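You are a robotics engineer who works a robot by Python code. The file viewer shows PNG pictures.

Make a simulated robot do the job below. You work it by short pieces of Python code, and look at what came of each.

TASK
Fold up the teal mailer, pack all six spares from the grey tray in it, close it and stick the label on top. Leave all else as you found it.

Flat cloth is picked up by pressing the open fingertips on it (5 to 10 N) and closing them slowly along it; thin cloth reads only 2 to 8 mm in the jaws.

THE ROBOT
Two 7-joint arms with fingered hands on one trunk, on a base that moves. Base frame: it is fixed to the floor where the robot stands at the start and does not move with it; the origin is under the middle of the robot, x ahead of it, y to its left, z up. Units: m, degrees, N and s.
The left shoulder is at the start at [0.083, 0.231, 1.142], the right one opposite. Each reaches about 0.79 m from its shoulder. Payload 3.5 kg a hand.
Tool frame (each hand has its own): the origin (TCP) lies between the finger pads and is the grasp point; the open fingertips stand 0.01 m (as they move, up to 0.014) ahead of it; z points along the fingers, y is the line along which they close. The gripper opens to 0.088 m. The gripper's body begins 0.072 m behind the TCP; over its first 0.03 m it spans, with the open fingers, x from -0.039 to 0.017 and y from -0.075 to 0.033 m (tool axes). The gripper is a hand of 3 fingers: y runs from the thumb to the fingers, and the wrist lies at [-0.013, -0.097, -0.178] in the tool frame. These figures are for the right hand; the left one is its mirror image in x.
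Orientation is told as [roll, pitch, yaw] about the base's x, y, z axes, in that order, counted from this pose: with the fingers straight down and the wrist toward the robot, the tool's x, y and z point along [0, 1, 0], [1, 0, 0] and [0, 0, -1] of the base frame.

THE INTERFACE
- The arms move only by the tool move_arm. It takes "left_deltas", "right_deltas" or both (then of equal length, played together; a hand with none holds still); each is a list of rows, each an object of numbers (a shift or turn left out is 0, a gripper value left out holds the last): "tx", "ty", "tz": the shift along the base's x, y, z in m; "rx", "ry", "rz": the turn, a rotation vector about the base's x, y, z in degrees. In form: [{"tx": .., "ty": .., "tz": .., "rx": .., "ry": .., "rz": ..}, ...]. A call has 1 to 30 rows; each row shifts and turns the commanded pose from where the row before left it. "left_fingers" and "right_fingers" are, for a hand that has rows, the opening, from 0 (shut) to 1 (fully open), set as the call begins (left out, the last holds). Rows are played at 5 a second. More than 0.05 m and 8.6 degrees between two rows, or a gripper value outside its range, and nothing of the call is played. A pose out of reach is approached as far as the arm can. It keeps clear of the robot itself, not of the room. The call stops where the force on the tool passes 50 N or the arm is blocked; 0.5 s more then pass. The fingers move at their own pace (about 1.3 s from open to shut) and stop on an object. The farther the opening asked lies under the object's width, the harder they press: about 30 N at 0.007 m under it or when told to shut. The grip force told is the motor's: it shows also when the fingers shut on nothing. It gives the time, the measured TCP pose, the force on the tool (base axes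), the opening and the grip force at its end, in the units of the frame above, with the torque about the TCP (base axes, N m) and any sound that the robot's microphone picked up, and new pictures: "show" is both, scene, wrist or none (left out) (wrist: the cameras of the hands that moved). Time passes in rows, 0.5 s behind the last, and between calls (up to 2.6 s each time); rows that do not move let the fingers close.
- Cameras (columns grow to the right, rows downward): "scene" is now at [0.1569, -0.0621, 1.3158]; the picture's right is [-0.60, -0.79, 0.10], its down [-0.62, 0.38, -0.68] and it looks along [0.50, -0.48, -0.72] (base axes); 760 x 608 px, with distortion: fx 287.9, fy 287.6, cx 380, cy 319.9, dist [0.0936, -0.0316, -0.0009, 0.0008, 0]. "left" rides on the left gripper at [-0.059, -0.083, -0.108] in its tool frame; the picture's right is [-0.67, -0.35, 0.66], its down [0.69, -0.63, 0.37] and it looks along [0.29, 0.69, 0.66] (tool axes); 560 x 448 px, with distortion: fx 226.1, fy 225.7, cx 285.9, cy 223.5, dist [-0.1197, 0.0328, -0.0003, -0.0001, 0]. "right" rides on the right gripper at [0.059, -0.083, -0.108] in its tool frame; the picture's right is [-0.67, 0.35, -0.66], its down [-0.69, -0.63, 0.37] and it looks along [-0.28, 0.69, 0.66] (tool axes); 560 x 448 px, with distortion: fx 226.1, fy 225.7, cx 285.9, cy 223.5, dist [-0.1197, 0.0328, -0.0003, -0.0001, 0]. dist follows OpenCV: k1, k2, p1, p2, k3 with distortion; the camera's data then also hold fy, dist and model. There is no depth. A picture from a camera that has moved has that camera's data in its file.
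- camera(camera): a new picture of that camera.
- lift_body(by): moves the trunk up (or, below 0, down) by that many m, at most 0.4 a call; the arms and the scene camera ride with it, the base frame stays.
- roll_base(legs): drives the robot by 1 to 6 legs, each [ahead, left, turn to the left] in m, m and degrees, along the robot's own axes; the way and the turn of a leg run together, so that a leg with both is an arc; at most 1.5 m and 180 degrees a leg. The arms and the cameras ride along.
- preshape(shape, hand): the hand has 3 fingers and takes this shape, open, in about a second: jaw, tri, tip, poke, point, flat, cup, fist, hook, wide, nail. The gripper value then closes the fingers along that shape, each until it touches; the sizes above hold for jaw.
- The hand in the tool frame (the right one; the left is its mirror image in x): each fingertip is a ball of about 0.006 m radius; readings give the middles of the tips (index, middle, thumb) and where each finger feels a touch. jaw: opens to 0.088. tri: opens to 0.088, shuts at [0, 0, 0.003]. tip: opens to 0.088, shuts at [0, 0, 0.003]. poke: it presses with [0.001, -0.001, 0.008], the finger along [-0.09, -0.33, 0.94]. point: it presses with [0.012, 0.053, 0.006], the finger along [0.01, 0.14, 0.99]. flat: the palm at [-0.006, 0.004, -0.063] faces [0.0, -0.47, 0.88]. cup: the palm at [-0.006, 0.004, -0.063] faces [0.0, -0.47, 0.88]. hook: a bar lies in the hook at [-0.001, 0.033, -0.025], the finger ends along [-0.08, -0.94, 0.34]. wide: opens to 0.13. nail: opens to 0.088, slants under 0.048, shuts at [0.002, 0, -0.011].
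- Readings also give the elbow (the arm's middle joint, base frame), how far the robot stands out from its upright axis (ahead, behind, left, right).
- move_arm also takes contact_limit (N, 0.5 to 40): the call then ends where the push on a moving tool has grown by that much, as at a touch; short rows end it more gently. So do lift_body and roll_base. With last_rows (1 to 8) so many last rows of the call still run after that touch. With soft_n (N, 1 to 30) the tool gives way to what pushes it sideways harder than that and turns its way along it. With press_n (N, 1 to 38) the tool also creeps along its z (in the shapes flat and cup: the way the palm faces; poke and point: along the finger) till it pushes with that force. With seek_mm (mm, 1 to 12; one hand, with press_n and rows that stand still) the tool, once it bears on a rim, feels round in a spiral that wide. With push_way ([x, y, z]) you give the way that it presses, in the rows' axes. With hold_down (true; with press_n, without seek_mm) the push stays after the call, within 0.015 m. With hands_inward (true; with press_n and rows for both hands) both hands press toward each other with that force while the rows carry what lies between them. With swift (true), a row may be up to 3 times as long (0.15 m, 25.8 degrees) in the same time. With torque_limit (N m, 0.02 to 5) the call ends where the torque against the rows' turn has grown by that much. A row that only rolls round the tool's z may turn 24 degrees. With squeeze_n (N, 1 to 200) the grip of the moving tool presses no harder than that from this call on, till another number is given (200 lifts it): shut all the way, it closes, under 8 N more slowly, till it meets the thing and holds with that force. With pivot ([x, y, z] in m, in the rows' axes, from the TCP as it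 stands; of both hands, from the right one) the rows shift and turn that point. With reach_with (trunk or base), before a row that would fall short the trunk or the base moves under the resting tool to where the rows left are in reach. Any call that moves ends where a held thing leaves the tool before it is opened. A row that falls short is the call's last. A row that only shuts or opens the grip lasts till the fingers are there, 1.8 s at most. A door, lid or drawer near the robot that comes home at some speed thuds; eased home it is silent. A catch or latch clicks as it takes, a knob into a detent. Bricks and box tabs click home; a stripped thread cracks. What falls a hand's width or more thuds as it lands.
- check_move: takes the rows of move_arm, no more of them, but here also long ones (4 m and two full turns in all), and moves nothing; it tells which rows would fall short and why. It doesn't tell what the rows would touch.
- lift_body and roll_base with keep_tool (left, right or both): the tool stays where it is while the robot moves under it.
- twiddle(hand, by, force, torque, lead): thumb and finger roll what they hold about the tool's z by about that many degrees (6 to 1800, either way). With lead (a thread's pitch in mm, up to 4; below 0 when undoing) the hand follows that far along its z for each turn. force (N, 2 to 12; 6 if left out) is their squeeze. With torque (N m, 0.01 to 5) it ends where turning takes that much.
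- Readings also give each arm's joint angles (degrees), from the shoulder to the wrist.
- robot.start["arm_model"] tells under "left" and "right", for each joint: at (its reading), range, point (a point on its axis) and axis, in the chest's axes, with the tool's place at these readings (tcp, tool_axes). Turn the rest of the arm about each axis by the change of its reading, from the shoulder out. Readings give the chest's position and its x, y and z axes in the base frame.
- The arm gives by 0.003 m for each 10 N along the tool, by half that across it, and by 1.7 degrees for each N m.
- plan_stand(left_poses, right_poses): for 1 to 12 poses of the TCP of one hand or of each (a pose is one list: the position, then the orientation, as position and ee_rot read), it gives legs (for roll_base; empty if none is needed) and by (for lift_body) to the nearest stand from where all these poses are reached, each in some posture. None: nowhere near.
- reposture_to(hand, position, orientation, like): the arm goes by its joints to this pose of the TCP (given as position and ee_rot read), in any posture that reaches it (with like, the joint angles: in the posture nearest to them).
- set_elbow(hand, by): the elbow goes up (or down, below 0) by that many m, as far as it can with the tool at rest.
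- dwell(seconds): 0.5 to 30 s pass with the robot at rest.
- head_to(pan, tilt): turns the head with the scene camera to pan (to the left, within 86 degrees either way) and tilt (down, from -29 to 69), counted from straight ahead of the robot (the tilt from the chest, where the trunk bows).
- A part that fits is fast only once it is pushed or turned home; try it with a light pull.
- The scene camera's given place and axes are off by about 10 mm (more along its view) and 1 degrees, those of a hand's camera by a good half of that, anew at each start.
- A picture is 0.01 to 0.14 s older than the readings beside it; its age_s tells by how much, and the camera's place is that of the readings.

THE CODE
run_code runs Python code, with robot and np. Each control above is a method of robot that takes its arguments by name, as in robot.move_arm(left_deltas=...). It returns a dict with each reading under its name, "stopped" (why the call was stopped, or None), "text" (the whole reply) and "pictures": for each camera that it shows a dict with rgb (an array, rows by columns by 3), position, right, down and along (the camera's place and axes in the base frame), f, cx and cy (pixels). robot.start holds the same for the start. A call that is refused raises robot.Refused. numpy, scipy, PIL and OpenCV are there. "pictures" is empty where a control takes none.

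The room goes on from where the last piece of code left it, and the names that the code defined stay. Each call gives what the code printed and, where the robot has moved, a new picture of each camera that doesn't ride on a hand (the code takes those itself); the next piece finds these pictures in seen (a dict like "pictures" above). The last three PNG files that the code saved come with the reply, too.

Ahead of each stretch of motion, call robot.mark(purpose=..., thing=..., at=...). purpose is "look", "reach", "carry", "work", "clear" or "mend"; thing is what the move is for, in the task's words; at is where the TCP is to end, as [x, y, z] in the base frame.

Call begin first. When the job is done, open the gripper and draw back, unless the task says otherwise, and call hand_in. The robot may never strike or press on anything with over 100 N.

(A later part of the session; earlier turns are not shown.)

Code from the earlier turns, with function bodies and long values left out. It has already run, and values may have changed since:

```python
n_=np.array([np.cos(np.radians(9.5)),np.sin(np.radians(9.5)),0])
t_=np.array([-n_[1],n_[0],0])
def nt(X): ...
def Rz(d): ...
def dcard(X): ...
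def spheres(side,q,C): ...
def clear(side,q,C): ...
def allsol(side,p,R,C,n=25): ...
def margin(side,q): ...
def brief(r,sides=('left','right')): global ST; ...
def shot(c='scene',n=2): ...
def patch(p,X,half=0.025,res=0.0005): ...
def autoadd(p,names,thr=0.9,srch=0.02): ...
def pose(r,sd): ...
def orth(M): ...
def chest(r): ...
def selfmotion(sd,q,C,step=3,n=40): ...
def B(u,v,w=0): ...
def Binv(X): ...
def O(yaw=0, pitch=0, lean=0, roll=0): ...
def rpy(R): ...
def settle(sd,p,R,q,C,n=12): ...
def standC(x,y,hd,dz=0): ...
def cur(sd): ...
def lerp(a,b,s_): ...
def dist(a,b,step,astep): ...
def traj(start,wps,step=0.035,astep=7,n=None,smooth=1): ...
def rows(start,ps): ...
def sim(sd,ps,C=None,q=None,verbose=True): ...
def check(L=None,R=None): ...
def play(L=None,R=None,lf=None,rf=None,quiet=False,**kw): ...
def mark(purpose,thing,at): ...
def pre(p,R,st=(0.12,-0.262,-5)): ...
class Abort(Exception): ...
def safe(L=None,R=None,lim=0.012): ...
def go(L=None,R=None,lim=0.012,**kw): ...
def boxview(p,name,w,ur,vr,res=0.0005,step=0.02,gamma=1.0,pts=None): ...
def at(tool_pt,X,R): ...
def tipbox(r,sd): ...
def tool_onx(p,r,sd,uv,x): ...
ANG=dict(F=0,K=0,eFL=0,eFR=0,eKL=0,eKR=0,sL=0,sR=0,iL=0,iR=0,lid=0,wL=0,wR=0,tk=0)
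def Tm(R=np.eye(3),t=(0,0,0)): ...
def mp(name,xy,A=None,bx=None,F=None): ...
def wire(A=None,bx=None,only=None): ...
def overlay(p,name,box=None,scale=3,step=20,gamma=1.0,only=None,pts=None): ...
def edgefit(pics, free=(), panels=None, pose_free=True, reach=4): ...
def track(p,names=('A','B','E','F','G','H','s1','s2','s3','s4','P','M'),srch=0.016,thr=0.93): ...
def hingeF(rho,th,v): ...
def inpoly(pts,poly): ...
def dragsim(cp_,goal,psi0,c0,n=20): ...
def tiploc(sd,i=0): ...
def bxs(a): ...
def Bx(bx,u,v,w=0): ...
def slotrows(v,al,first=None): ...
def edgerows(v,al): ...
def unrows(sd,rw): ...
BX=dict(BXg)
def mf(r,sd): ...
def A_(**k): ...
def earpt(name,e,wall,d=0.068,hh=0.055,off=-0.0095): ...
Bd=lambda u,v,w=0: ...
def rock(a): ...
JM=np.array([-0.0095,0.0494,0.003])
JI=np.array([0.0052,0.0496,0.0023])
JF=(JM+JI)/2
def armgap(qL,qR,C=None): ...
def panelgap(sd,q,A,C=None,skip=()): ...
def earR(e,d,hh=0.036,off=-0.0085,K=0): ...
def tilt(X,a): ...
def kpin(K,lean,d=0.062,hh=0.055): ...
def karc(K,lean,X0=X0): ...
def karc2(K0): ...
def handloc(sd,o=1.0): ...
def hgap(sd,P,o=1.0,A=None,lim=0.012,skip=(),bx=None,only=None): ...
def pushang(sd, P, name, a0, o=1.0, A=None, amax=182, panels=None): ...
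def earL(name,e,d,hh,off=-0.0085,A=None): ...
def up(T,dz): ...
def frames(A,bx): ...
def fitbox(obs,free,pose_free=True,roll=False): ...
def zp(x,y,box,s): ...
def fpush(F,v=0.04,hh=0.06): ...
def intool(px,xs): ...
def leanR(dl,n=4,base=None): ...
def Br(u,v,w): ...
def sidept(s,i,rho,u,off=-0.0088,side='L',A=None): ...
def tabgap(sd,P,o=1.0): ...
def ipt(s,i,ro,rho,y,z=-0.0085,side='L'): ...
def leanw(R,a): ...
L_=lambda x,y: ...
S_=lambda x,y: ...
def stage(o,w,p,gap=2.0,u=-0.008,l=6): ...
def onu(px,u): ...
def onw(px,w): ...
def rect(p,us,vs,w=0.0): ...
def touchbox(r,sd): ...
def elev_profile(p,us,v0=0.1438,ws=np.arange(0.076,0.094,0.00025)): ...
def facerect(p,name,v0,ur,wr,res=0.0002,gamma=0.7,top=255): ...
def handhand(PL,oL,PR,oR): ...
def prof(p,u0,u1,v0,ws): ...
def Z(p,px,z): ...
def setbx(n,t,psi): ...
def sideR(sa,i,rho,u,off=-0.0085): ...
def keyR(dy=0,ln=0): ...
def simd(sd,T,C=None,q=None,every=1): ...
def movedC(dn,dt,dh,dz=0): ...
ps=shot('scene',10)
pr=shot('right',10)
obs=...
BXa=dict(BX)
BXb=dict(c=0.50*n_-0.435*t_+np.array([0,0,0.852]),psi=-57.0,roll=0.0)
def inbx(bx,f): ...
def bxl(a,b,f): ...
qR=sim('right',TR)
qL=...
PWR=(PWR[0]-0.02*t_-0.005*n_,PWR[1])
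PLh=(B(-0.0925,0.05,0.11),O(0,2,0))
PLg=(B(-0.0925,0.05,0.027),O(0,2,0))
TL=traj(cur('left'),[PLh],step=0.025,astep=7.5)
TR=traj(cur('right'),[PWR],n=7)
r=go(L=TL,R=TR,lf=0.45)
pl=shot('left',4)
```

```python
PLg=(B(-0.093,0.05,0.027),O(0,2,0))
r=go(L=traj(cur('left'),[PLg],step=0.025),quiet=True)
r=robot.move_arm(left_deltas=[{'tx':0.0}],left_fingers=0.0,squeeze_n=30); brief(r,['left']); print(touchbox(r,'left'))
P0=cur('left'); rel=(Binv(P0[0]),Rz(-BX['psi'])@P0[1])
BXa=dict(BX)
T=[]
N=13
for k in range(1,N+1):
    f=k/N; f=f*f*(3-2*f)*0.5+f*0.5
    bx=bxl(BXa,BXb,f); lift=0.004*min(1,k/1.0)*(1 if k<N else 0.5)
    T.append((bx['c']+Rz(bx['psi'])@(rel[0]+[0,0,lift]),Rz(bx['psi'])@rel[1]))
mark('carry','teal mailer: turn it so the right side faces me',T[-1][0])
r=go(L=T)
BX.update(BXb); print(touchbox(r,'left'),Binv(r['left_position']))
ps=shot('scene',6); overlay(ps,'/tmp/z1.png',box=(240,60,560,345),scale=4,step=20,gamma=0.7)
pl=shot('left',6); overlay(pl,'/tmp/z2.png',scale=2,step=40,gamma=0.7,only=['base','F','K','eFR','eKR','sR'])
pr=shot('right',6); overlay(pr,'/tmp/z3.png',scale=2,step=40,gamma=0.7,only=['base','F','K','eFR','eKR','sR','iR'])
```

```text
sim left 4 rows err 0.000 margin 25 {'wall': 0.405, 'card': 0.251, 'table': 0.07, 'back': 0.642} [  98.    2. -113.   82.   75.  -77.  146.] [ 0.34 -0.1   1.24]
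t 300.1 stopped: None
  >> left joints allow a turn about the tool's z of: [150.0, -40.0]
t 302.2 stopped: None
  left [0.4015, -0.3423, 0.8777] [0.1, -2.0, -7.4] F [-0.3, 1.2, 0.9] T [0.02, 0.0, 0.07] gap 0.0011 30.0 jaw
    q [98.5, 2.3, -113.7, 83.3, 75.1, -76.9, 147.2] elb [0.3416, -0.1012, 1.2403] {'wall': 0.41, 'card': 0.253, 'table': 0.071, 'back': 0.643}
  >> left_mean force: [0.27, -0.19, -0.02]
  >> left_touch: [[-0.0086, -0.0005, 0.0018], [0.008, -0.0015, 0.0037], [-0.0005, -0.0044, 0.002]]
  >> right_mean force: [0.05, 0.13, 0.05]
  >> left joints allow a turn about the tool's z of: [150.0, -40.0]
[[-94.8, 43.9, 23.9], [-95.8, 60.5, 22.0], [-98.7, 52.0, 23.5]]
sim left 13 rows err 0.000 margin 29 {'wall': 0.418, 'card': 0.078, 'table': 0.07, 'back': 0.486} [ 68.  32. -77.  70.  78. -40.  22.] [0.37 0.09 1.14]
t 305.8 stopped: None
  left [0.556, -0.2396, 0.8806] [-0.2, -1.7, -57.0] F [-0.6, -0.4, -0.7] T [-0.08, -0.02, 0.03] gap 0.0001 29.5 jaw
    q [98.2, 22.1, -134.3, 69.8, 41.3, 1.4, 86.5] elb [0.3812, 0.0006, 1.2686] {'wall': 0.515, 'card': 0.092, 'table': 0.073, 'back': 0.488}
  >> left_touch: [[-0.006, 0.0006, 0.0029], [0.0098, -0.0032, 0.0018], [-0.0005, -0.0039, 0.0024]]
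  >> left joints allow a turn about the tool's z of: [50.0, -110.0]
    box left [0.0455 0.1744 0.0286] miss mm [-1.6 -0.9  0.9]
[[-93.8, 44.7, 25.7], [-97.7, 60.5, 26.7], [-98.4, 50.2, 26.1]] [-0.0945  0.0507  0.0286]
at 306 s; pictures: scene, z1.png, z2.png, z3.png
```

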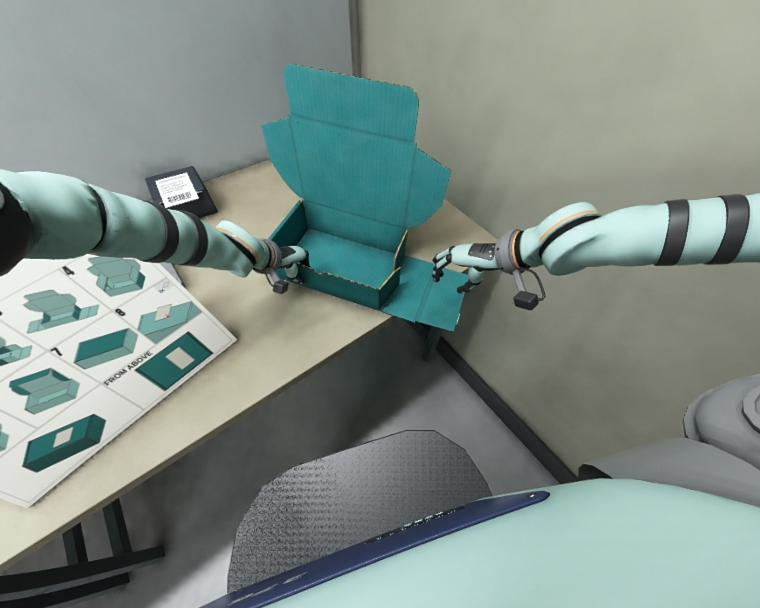

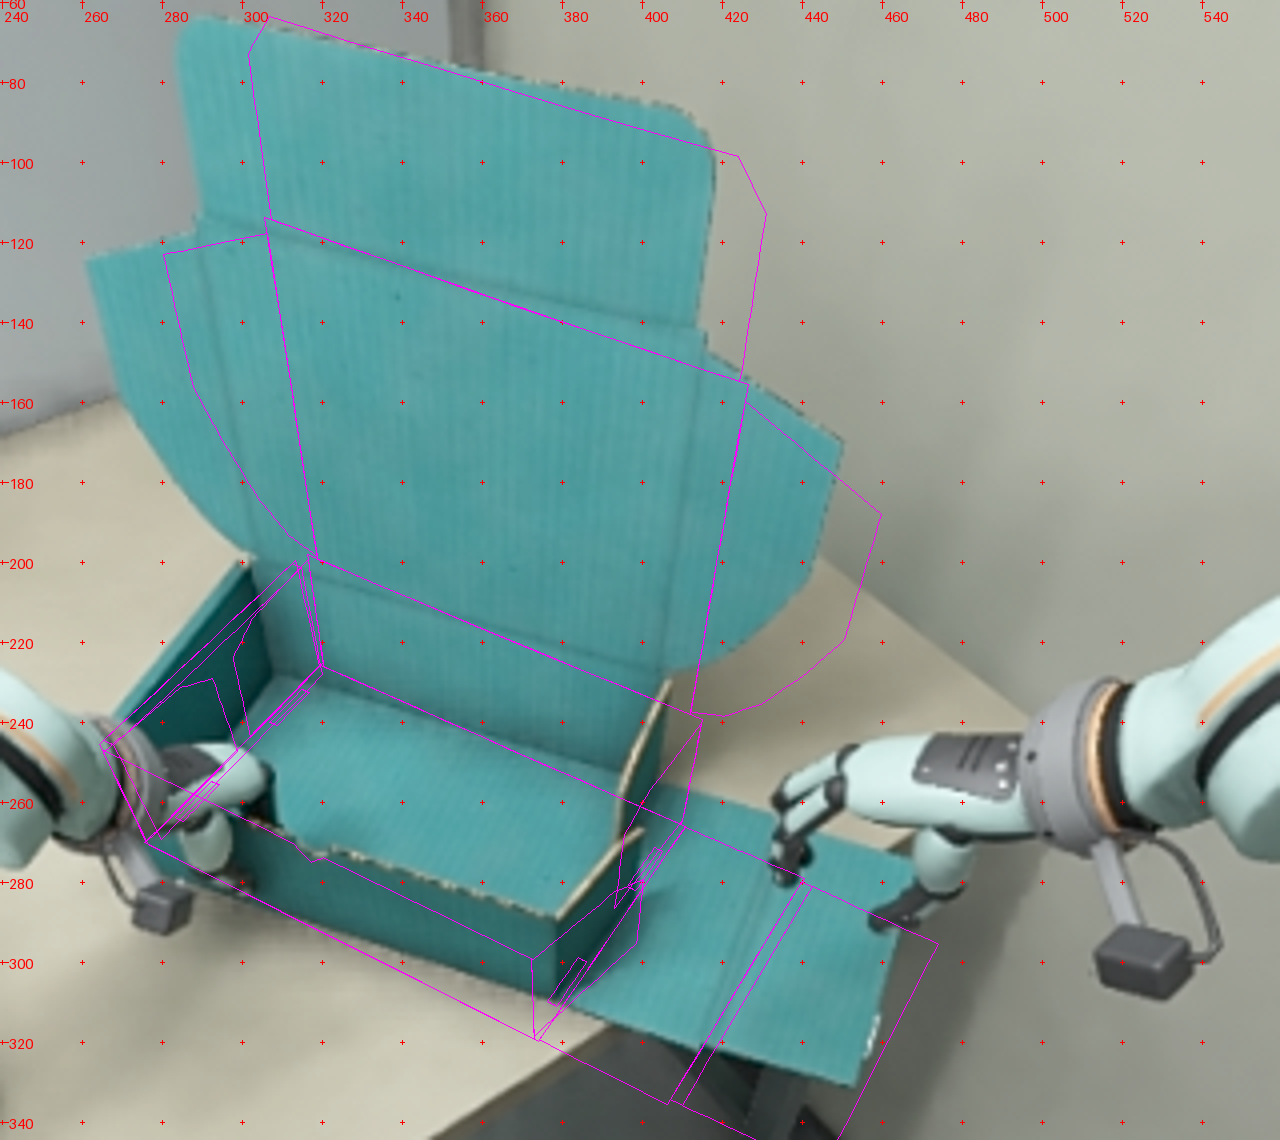

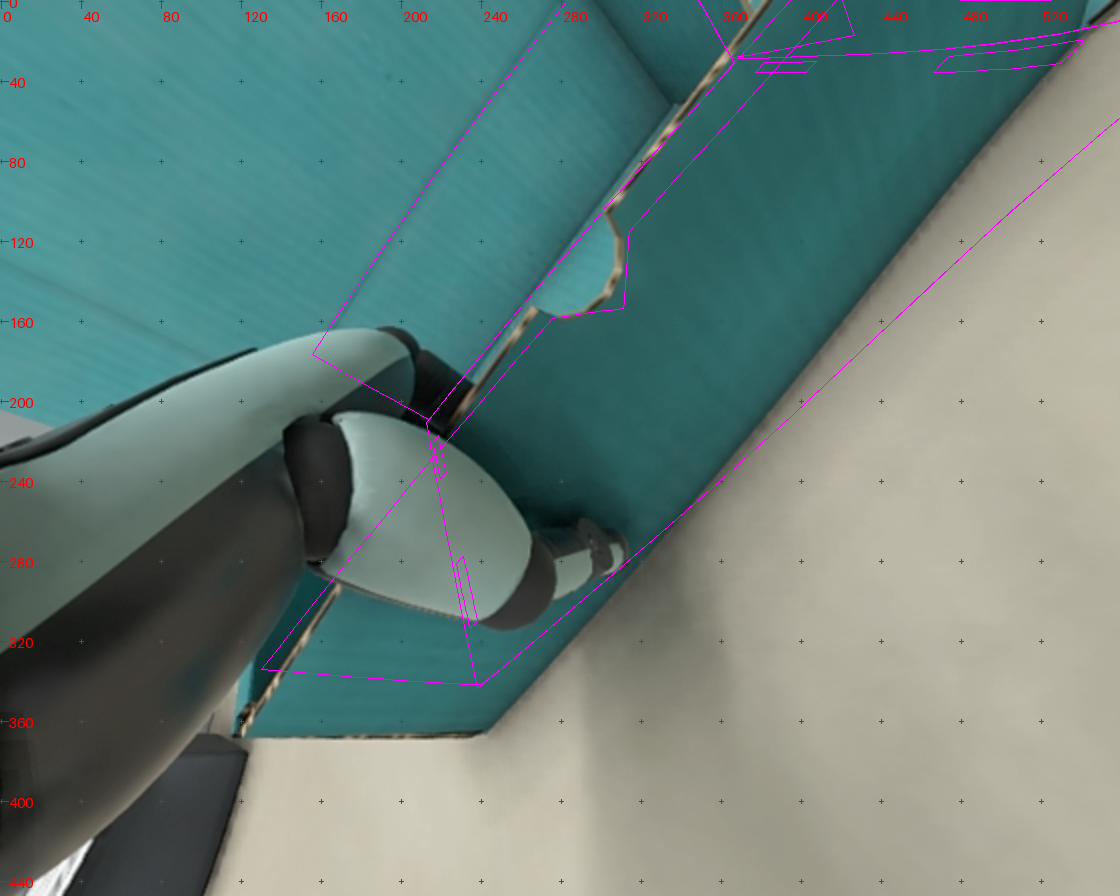

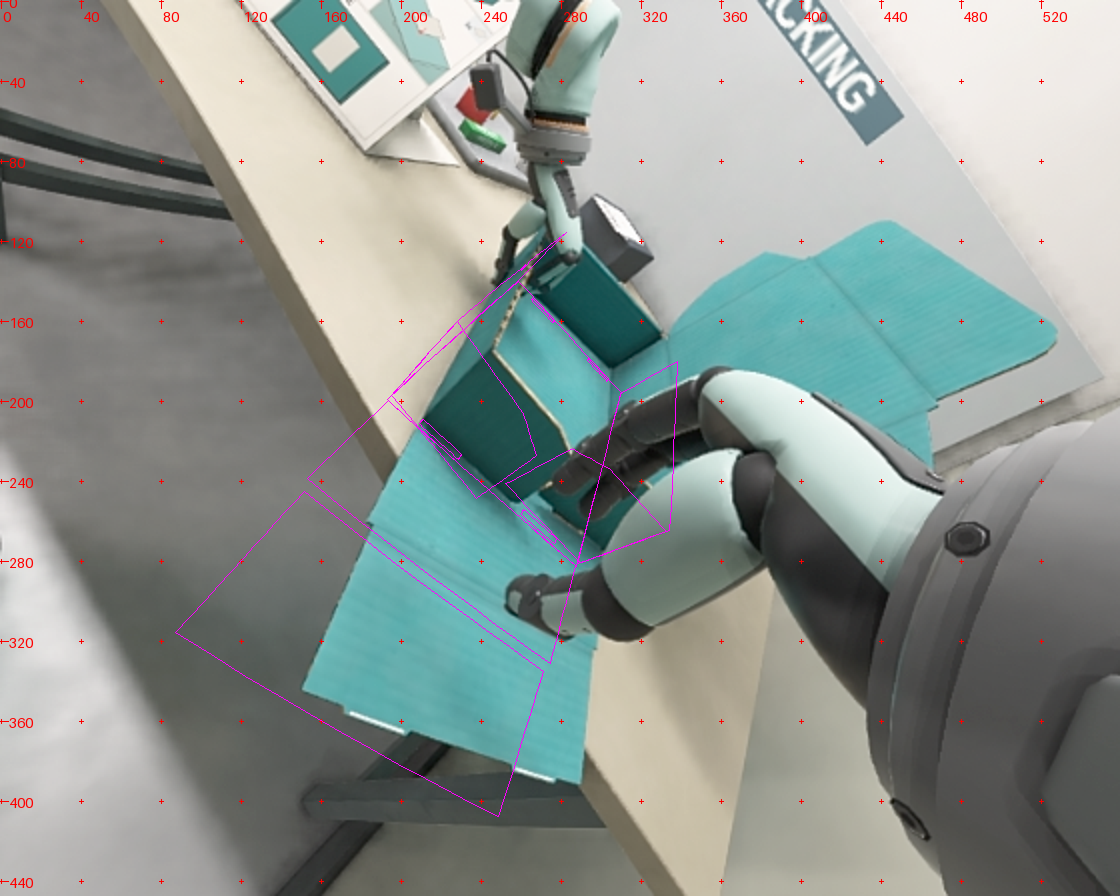

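```python
obs=[(pr,'iR',(0.082,-0.0853),(151.5,343.5)),(pr,'iR',(0.082,0.0853),(290,391)),(pr,'F',(0.0,0.1397),(211,209.5)),(pr,'F',(0.0815,0.1397),(246.5,176)),(pr,'eFR',(0.064,-0.076),(279,216)),(pr,'eFR',(0.0885,-0.003),(258,250)),
(pr,'K',(0.0825,0.1397),(333,168)),(pr,'base',(0.0912,0.135),(305,183)),(pr,'lid',(0.181,-0.132),(467,203)),(pr,'lid',(0.181,0.132),(406,129)),(pr,'sR',(0.0825,-0.0915),(183.5,260)),
(ps,'F',(0.0815,0.1397),(378.5,289)),(ps,'iR',(0.082,-0.0853),(453.5,330.5)),(ps,'lid',(0.181,0.132),(289,113)),(ps,'lid',(0.181,-0.132),(416,142)),(ps,'eKR',(0.0885,0.064),(394,269)),(ps,'K',(0.0825,-0.1397),(406.5,229)),(ps,'eFR',(0.0885,-0.064),(400,267)),
(pl,'F',(0.0815,-0.1397),(120,366)),(pl,'F',(0.0,-0.1397),(243,366))]
fitbox(obs,['F','K','lid','eFR','eKR'])
overlay(pr,'/tmp/z3.png',box=(130,100,370,400),scale=3.6,step=20,gamma=0.7,only=['base','F','K','eFR','eKR','sR','iR'])
K=keyR(); K[2]=(B(-0.02,-0.25,0.10),O(90,20,0))
T=traj(cur('right'),K,step=0.04,astep=8); simd('right',T,every=2)
for nm,X in (('front R corner',B(-0.0925,-0.1425,0)),('back R',B(0.0925,-0.1425,0)),('tipF',B(-0.085,-0.314,0)),('tipK',B(0.085,-0.314,0))): print(nm,nt(X))
```

```text
{'F': 90.0, 'K': 90.3, 'lid': -9.3, 'eFR': 78.7, 'eKR': 87.2} {'c': array([ 0.5804, -0.3395,  0.852 ]), 'psi': np.float64(-47.8727), 'roll': np.float64(0.0)} nt [ 0.516 -0.431  0.852] res [0.1 0.2 0.9 1.3 1.8 2.2 2.2 3.1 2.2 0.2 2.  1.2 2.1 1.2 1.  6.2 1.5 1.7 5.8 2.2]
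0 [ 0.285 -0.519  0.957] [ 51.  83. -72. 120.  70. -23.  21.] e0.000 wall 0.103 card 0.437 elb [-0.06  -0.697  1.235] wr [ 0.213 -0.568  1.078]
2 [ 0.347 -0.486  0.922] [ 53.  67. -71. 105.  87. -28.   1.] e0.000 wall 0.121 card 0.375 elb [ 0.005 -0.679  1.182] wr [ 0.283 -0.546  1.043]
4 [ 0.388 -0.429  0.918] [ 51.  53. -63.  96.  91. -36.   2.] e0.000 wall 0.151 card 0.316 elb [ 0.044 -0.649  1.135] wr [ 0.329 -0.503  1.034]
6 [ 0.34  -0.491  0.936] [ 36.  64. -50. 105.  96. -34. -11.] e0.000 wall 0.126 card 0.393 elb [-0.034 -0.674  1.137] wr [ 0.269 -0.561  1.046]
8 [ 0.291 -0.55   0.936] [ 15.  68. -30. 106. 115. -35. -40.] e0.000 wall 0.130 card 0.466 elb [-0.114 -0.67   1.122] wr [ 0.206 -0.621  1.036]
10 [ 0.246 -0.591  0.887] [ -2.  51.  -8.  93. 135. -54. -69.] e0.000 wall 0.122 card 0.518 elb [-0.164 -0.611  1.045] wr [ 0.146 -0.67   0.965]
12 [ 0.211 -0.623  0.827] [ -1.  35.   5.  69. 149. -82. -83.] e0.000 wall 0.082 card 0.565 elb [-0.143 -0.561  0.995] wr [ 0.1   -0.709  0.877]
14 [ 0.248 -0.6    0.831] [  3.  28.  10.  70. 140. -82. -78.] e0.000 wall 0.104 card 0.529 elb [-0.116 -0.538  0.976] wr [ 0.136 -0.687  0.878]
16 [ 0.268 -0.587  0.907] [  1.  36.   6.  93. 123. -70. -56.] e0.000 wall 0.123 card 0.511 elb [-0.136 -0.567  0.997] wr [ 0.165 -0.668  0.978]
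18 [ 0.313 -0.558  0.964] [ 13.  51.  -9. 104. 106. -60. -27.] e0.000 wall 0.165 card 0.474 elb [-0.098 -0.632  1.055] wr [ 0.226 -0.629  1.062]
20 [ 0.376 -0.518  0.978] [ 33.  52. -28. 100.  95. -60.  -7.] e0.000 wall 0.152 card 0.414 elb [-0.015 -0.648  1.092] wr [ 0.303 -0.58   1.092]
22 [ 0.411 -0.497  0.913] [ 38.  44. -37.  87.  89. -57. -10.] e0.000 wall 0.178 card 0.362 elb [ 0.028 -0.622  1.075] wr [ 0.346 -0.554  1.034]
23 [ 0.4   -0.505  0.877] [ 39.  43. -41.  84.  87. -59.  -9.] e0.000 wall 0.182 card 0.357 elb [ 0.034 -0.618  1.075] wr [ 0.347 -0.554  1.007]
front R corner [ 0.347 -0.43   0.852]
back R [ 0.446 -0.585  0.852]
tipF [ 0.206 -0.528  0.852]
tipK [ 0.298 -0.672  0.852]
at 306 s; pictures: z3.png
```

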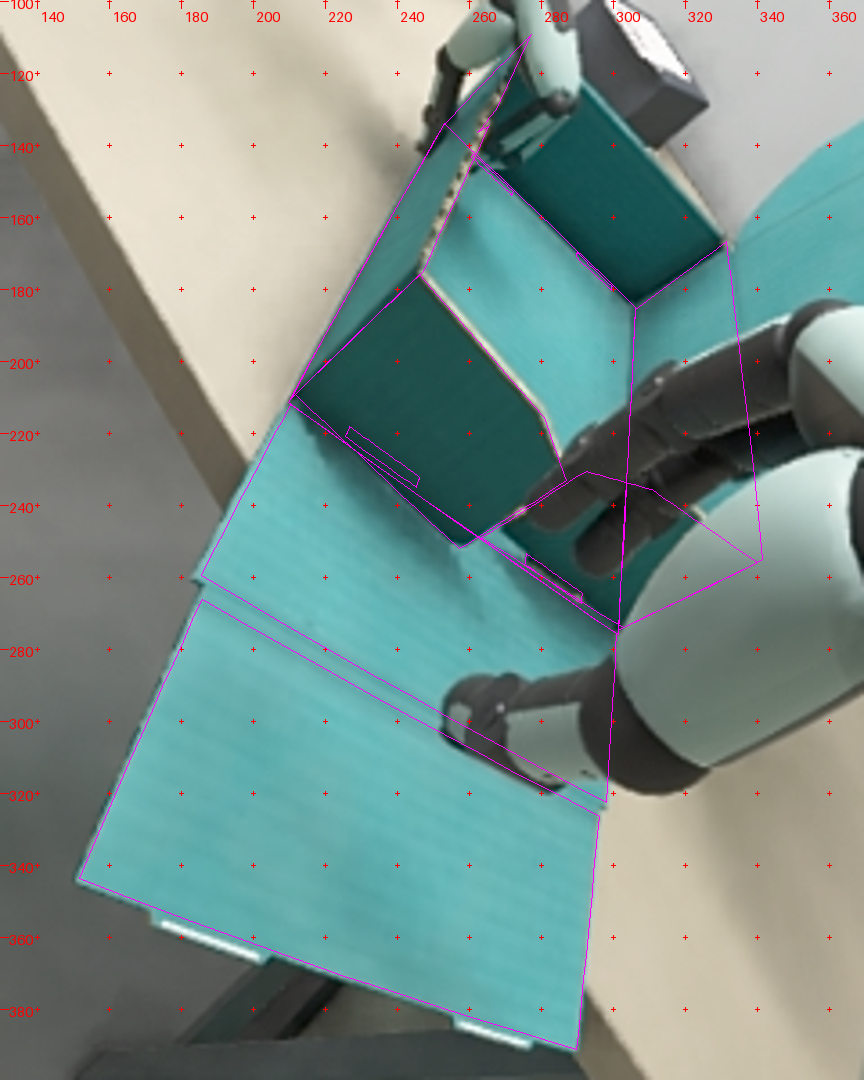

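```python
import linecache,re
ks=sorted([k for k in linecache.cache if re.match(r'code\d+$',str(k))],key=lambda k:int(k[4:]))
print(len(ks),ks[:2],ks[-1])
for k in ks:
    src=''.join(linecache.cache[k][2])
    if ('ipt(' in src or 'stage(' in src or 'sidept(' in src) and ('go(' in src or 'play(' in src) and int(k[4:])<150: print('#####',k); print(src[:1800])
```

```text
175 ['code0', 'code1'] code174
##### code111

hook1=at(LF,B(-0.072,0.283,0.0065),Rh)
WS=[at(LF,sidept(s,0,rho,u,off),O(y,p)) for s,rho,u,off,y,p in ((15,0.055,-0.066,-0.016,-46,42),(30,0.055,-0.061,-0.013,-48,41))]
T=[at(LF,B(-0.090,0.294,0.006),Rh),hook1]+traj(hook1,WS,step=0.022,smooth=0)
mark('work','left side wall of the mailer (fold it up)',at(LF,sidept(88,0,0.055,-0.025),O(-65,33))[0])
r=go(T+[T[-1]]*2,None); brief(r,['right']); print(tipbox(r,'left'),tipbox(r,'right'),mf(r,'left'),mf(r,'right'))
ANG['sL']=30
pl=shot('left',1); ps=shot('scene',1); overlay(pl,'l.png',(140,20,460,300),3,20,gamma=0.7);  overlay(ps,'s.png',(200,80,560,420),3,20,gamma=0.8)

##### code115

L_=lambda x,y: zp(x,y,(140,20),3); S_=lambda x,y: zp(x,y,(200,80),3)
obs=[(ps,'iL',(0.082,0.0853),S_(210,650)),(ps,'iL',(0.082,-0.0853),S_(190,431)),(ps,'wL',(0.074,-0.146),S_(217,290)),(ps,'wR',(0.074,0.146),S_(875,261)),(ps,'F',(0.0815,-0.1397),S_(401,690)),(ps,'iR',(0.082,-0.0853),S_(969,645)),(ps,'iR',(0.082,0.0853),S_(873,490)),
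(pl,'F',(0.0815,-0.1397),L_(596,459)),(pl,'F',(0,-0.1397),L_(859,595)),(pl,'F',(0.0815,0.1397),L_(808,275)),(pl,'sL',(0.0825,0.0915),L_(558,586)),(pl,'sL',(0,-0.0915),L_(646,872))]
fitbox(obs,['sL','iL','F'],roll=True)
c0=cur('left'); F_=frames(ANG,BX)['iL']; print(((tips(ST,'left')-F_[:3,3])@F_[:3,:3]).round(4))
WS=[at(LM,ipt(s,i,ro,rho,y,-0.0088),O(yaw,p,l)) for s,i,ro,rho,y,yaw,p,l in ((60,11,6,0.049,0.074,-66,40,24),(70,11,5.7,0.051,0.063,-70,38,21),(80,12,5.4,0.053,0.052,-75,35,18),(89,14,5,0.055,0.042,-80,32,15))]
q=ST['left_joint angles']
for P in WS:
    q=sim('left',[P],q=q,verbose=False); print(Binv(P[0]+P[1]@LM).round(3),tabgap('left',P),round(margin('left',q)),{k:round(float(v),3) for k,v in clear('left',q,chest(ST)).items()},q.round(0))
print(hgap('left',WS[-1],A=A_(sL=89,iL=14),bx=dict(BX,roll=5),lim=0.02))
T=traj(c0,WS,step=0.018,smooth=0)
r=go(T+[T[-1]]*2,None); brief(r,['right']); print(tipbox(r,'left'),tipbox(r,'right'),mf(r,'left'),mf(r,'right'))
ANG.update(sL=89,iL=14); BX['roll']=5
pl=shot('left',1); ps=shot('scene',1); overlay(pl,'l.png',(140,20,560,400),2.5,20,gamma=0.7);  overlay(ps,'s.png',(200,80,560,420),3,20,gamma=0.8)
at 306 s; pictures: none, as the robot has not moved
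```

```python
mark('work','teal mailer: hold it down',cur('left')[0]+[0,0,-0.002])
r=robot.move_arm(left_deltas=[{'tz':-0.002}]+[{'tx':0.0}]*3,press_n=16,push_way=[0,0,-1],hold_down=True); brief(r,['left']); print(touchbox(r,'left'))
ps=shot('scene',4); pr=shot('right',4); overlay(pr,'/tmp/z3.png',box=(130,100,370,400),scale=3.6,step=20,gamma=0.7,only=['base','F','K','eFR','eKR','sR','iR'])
print(JI,JM,JF)
def earF(e,rho,w,off=0.0075): return mp('eFR',np.array([[rho,-w,-off]]),A=A_(eFR=e,F=90))[0]
Re=O(90,8,-6)
WE=[at(JI,earF(e,0.058,0.056,off),Re) for e,off in ((79,0.02),(85,0.0085),(100,0.0075),(115,0.0075),(130,0.0075),(145,0.0075),(160,0.0075),(172,0.0075))]
for P,e in zip(WE,(79,85,100,115,130,145,160,172)): print(e,Binv(P[0]+P[1]@JI).round(3),hgap('right',P,1.0,A=A_(eFR=e),lim=0.012),handhand(cur('left'),0,P,1.0))
```

```text
t 306.8 stopped: None
  left [0.5567, -0.241, 0.8751] [0.1, -2.0, -57.0] F [1.1, 1.3, 16.8] T [-0.03, 0.05, -0.01] gap 0.0001 30.0 jaw
    q [97.3, 21.4, -134.5, 68.1, 41.1, 2.1, 86.3] elb [0.3812, -0.0031, 1.2611] {'wall': 0.515, 'card': 0.09, 'table': 0.069, 'back': 0.489}
  >> left_mean force: [1.97, 1.32, 15.87]
  >> left_still pressing with: 16
  >> left_touch: [[-0.0053, -0.0013, 0.0035], [0.009, -0.0026, 0.002], [-0.0013, -0.0043, 0.0026]]
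  >> right_mean force: [0.01, 0.17, 0.15]
  >> left joints allow a turn about the tool's z of: [50.0, -110.0]
[[-90.9, 43.4, 19.5], [-90.0, 57.8, 21.0], [-93.3, 47.9, 20.3]]
[0.0052 0.0496 0.0023] [-0.0095  0.0494  0.003 ] [-0.0022  0.0495  0.0027]
79 [-0.039 -0.17   0.056] {'eFR': (8.7, 'middle0')} (np.float64(193.1), 'index50', 'index0')
85 [-0.035 -0.153  0.056] {'eFR': (-1.3, 'middle0')} (np.float64(176.5), 'index50', 'index0')
100 [-0.034 -0.137  0.056] {'eFR': (-1.0, 'index0')} (np.float64(160.7), 'index50', 'index0')
115 [-0.037 -0.122  0.056] {'eFR': (-1.0, 'index0')} (np.float64(145.5), 'index50', 'index0')
130 [-0.043 -0.108  0.056] {'eFR': (-1.0, 'index0')} (np.float64(131.0), 'index45', 'index0')
145 [-0.053 -0.096  0.056] {'eFR': (-1.0, 'index0')} (np.float64(118.6), 'index45', 'index0')
160 [-0.066 -0.088  0.056] {'eFR': (-1.0, 'index0')} (np.float64(109.7), 'index45', 'index0')
172 [-0.077 -0.083  0.056] {'F': (7.8, 'index25'), 'eFR': (-1.4, 'index20')} (np.float64(105.3), 'index40', 'middle0')
at 307 s; pictures: scene, z3.png
```

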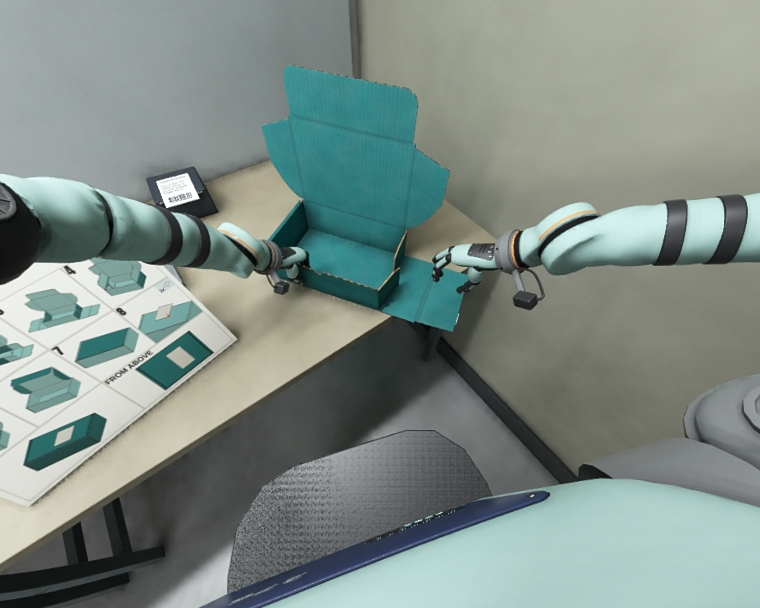

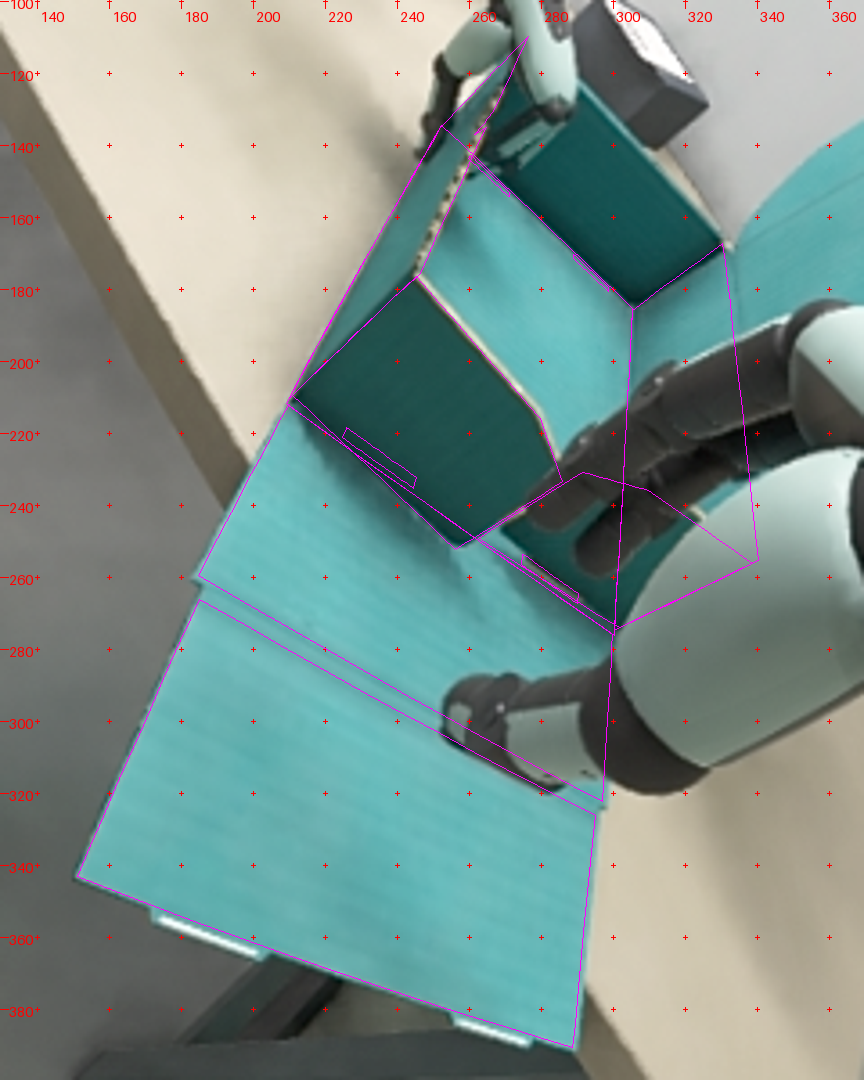

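```python
T=traj(cur('right'),[(WE[0][0]+Bd(0,-0.015,0.015),Re),WE[0]],step=0.025,astep=7)+traj(WE[0],WE[1:],step=0.016,smooth=0)
print(len(T),[hgap('right',P,1.0,lim=0.004,skip=('eFR',)) for P in T])
mark('work','teal mailer: right front ear (fold it in)',WE[-1][0])
r=go(R=T+[T[-1]]*2,rf=1.0); print(tipbox(r,'right'),mf(r,'right'),touchbox(r,'right'))
ANG['eFR']=172
pr=shot('right',3); overlay(pr,'/tmp/z3.png',box=(150,100,390,400),scale=3.6,step=20,gamma=0.7,only=['base','F','K','eFR','eKR','sR'])
ps=shot('scene',4); overlay(ps,'/tmp/z1.png',box=(300,200,480,345),scale=6,step=20,gamma=0.7,only=['base','F','K','eFR','eKR','sR'])
```

```text
11 [{}, {}, {}, {}, {}, {}, {}, {}, {}, {}, {}]
sim right 13 rows err 0.000 margin 23 {'wall': 0.104, 'card': 0.324, 'table': 0.089, 'back': 0.639} [ 40.  50. -50.  98.  86. -49.   4.] [ 0.12 -0.63  1.1 ]
t 310.4 stopped: None
  right [0.4321, -0.3739, 0.9016] [6.2, -7.8, 41.2] F [0.1, -1.1, 0.5] T [0.02, 0.01, -0.02] gap 0.0856 0.1 jaw
    q [69.9, 59.1, -93.4, 99.9, 84.6, -17.2, 10.9] elb [0.1759, -0.639, 1.2127] {'wall': 0.144, 'card': 0.321, 'table': 0.09, 'back': 0.643}
  >> left_mean force: [0.2, 2.12, 16.86]
  >> left_still pressing with: 16
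  >> left_touch: [[-0.0045, -0.0008, 0.003], [0.009, -0.003, 0.0021], [-0.0015, -0.0036, 0.0015]]
  >> right_mean force: [0.24, -0.59, -0.16]
  >> right_touch: [[0.0093, 0.0524, 0.0023], -, -]
  >> right joints allow a turn about the tool's z of: [0.0, 0.0]
    box right [-0.074  -0.1331  0.0496] miss mm [-1.4  1.  -1.3]
[[-0.0783, -0.0827, 0.0562], [-0.0647, -0.0828, 0.0531], [-0.0747, -0.1836, 0.0425]] [ 0.6  -0.22 -0.16] [[-82.6, -80.8, 55.4], None, None]
at 310 s; pictures: scene, z3.png, z1.png
```

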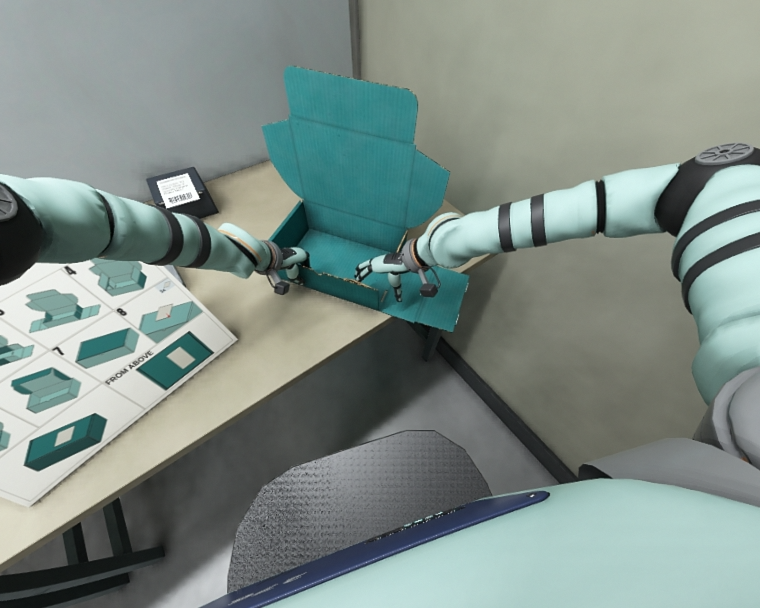

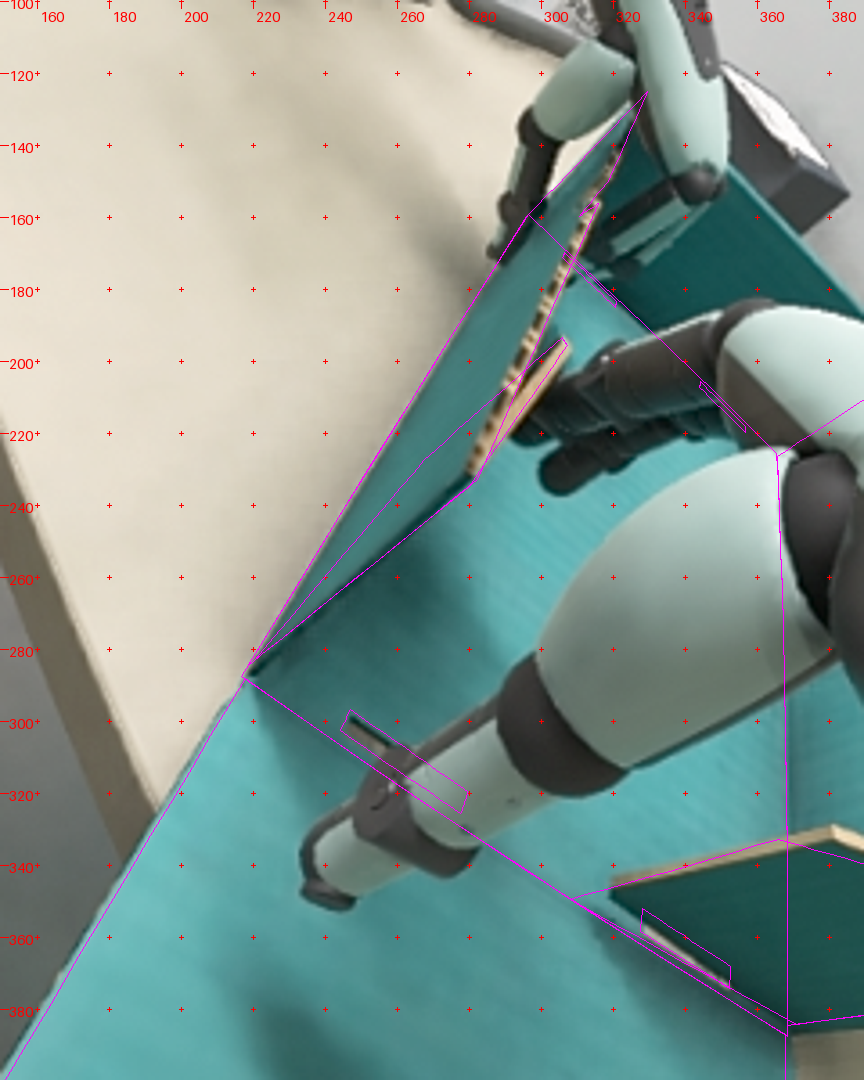

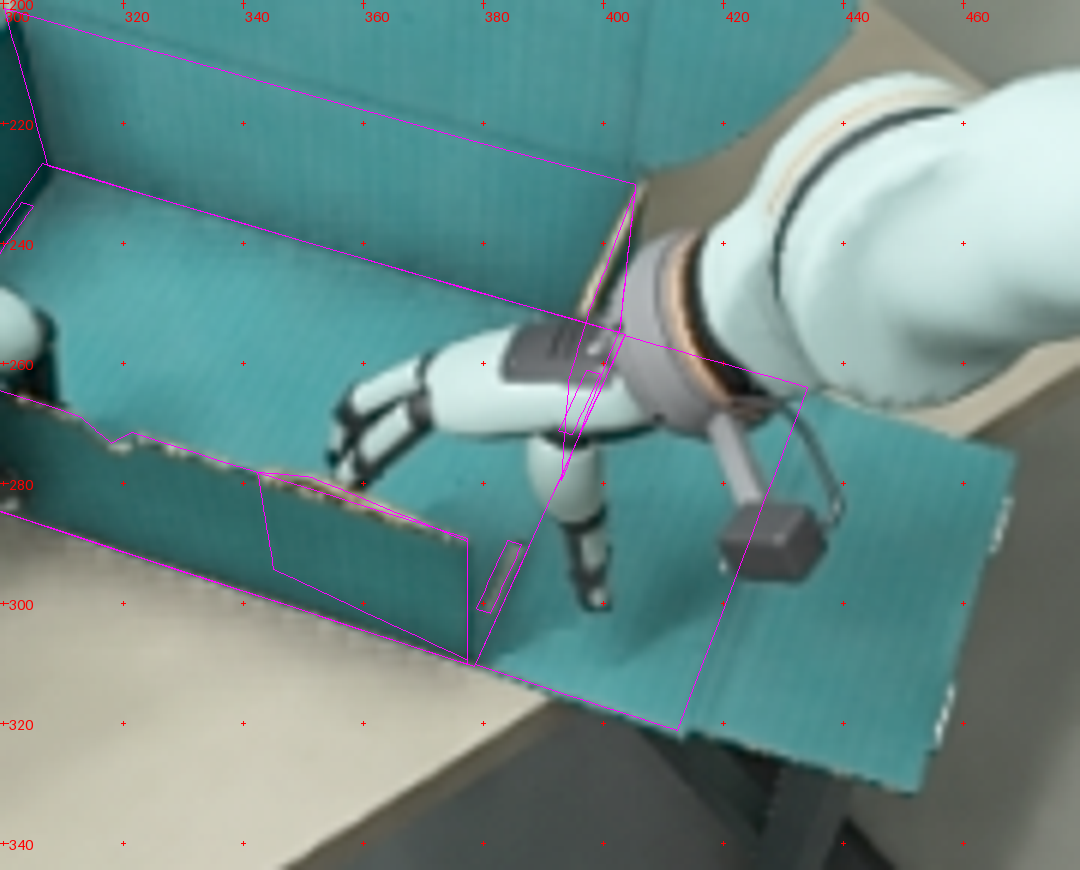

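```python
ANG.update(eFR=93,eKR=93)
uh=-0.02
WB=[WE[6],WE[5],WE[4],WE[3],WE[2],at(JF,B(-0.028,-0.16,0.058),O(90,9,-4)),at(JF,B(uh,-0.25,0.06),O(90,22,0)),at(JF,B(uh,-0.325,0.03),O(90,38,0)),at(JF,B(uh,-0.333,-0.008),O(90,44,0))]
T=traj(cur('right'),WB[:6],step=0.02,smooth=0)+traj(WB[5],WB[6:],step=0.03,astep=7)
for P in T[5:]: print(Binv(P[0]+P[1]@JF).round(3),hgap('right',P,1.0,lim=0.015),tabgap('right',P))
mark('reach','teal mailer: right side panel',WB[-1][0])
r=go(R=T); print(tipbox(r,'right'))
pr=shot('right',3); overlay(pr,'/tmp/z3.png',box=(130,40,400,340),scale=3.6,step=20,gamma=0.7,only=['base','F','K','eFR','eKR','sR','iR'])
ps=shot('scene',4); overlay(ps,'/tmp/z1.png',box=(330,200,510,345),scale=6,step=20,gamma=0.7,only=['base','F','K','eFR','eKR','sR','iR'])
```

```text
[-0.025 -0.19   0.059] {} (0.055, 'middle0')
[-0.023 -0.22   0.059] {} (0.0559, 'middle0')
[-0.021 -0.25   0.056] {} (0.0558, 'middle0')
[-0.02  -0.279  0.048] {} (0.0614, 'middle0')
[-0.02  -0.307  0.037] {} (0.0724, 'middle0')
[-0.02  -0.327  0.019] {} (0.0814, 'middle0')
[-0.02  -0.333 -0.008] {'iR': (12.9, 'index0')} (0.0836, 'middle0')
sim right 12 rows err 0.000 margin 13 {'wall': 0.093, 'card': 0.339, 'table': 0.089, 'back': 0.639} [ -3.  36.   2.  69. 151. -80. -87.] [-0.06 -0.58  1.  ]
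t 313.3 stopped: None
  right [0.2943, -0.5748, 0.8117] [0.0, -44.3, 42.1] F [0.0, -0.2, 0.1] T [0.03, 0.0, 0.01] gap 0.0866 0.0 jaw
    q [-3.6, 40.2, -3.0, 69.7, 156.7, -76.1, -90.7] elb [-0.0684, -0.5903, 1.0076] {'wall': 0.093, 'card': 0.564, 'table': 0.15, 'back': 0.855}
  >> left_still pressing with: 16
  >> left_touch: [[-0.0055, -0.0011, 0.003], [0.0089, -0.0035, 0.0017], [-0.0007, -0.0036, 0.0016]]
  >> right joints allow a turn about the tool's z of: [110.0, -160.0]
    box right [-0.0174 -0.37   -0.0403] miss mm [ 3.5 -3.3  0.2]
[[-0.0224, -0.3335, -0.0091], [-0.0086, -0.3323, -0.0068], [-0.0173, -0.4064, -0.0761]]
at 313 s; pictures: scene, z3.png, z1.png
```

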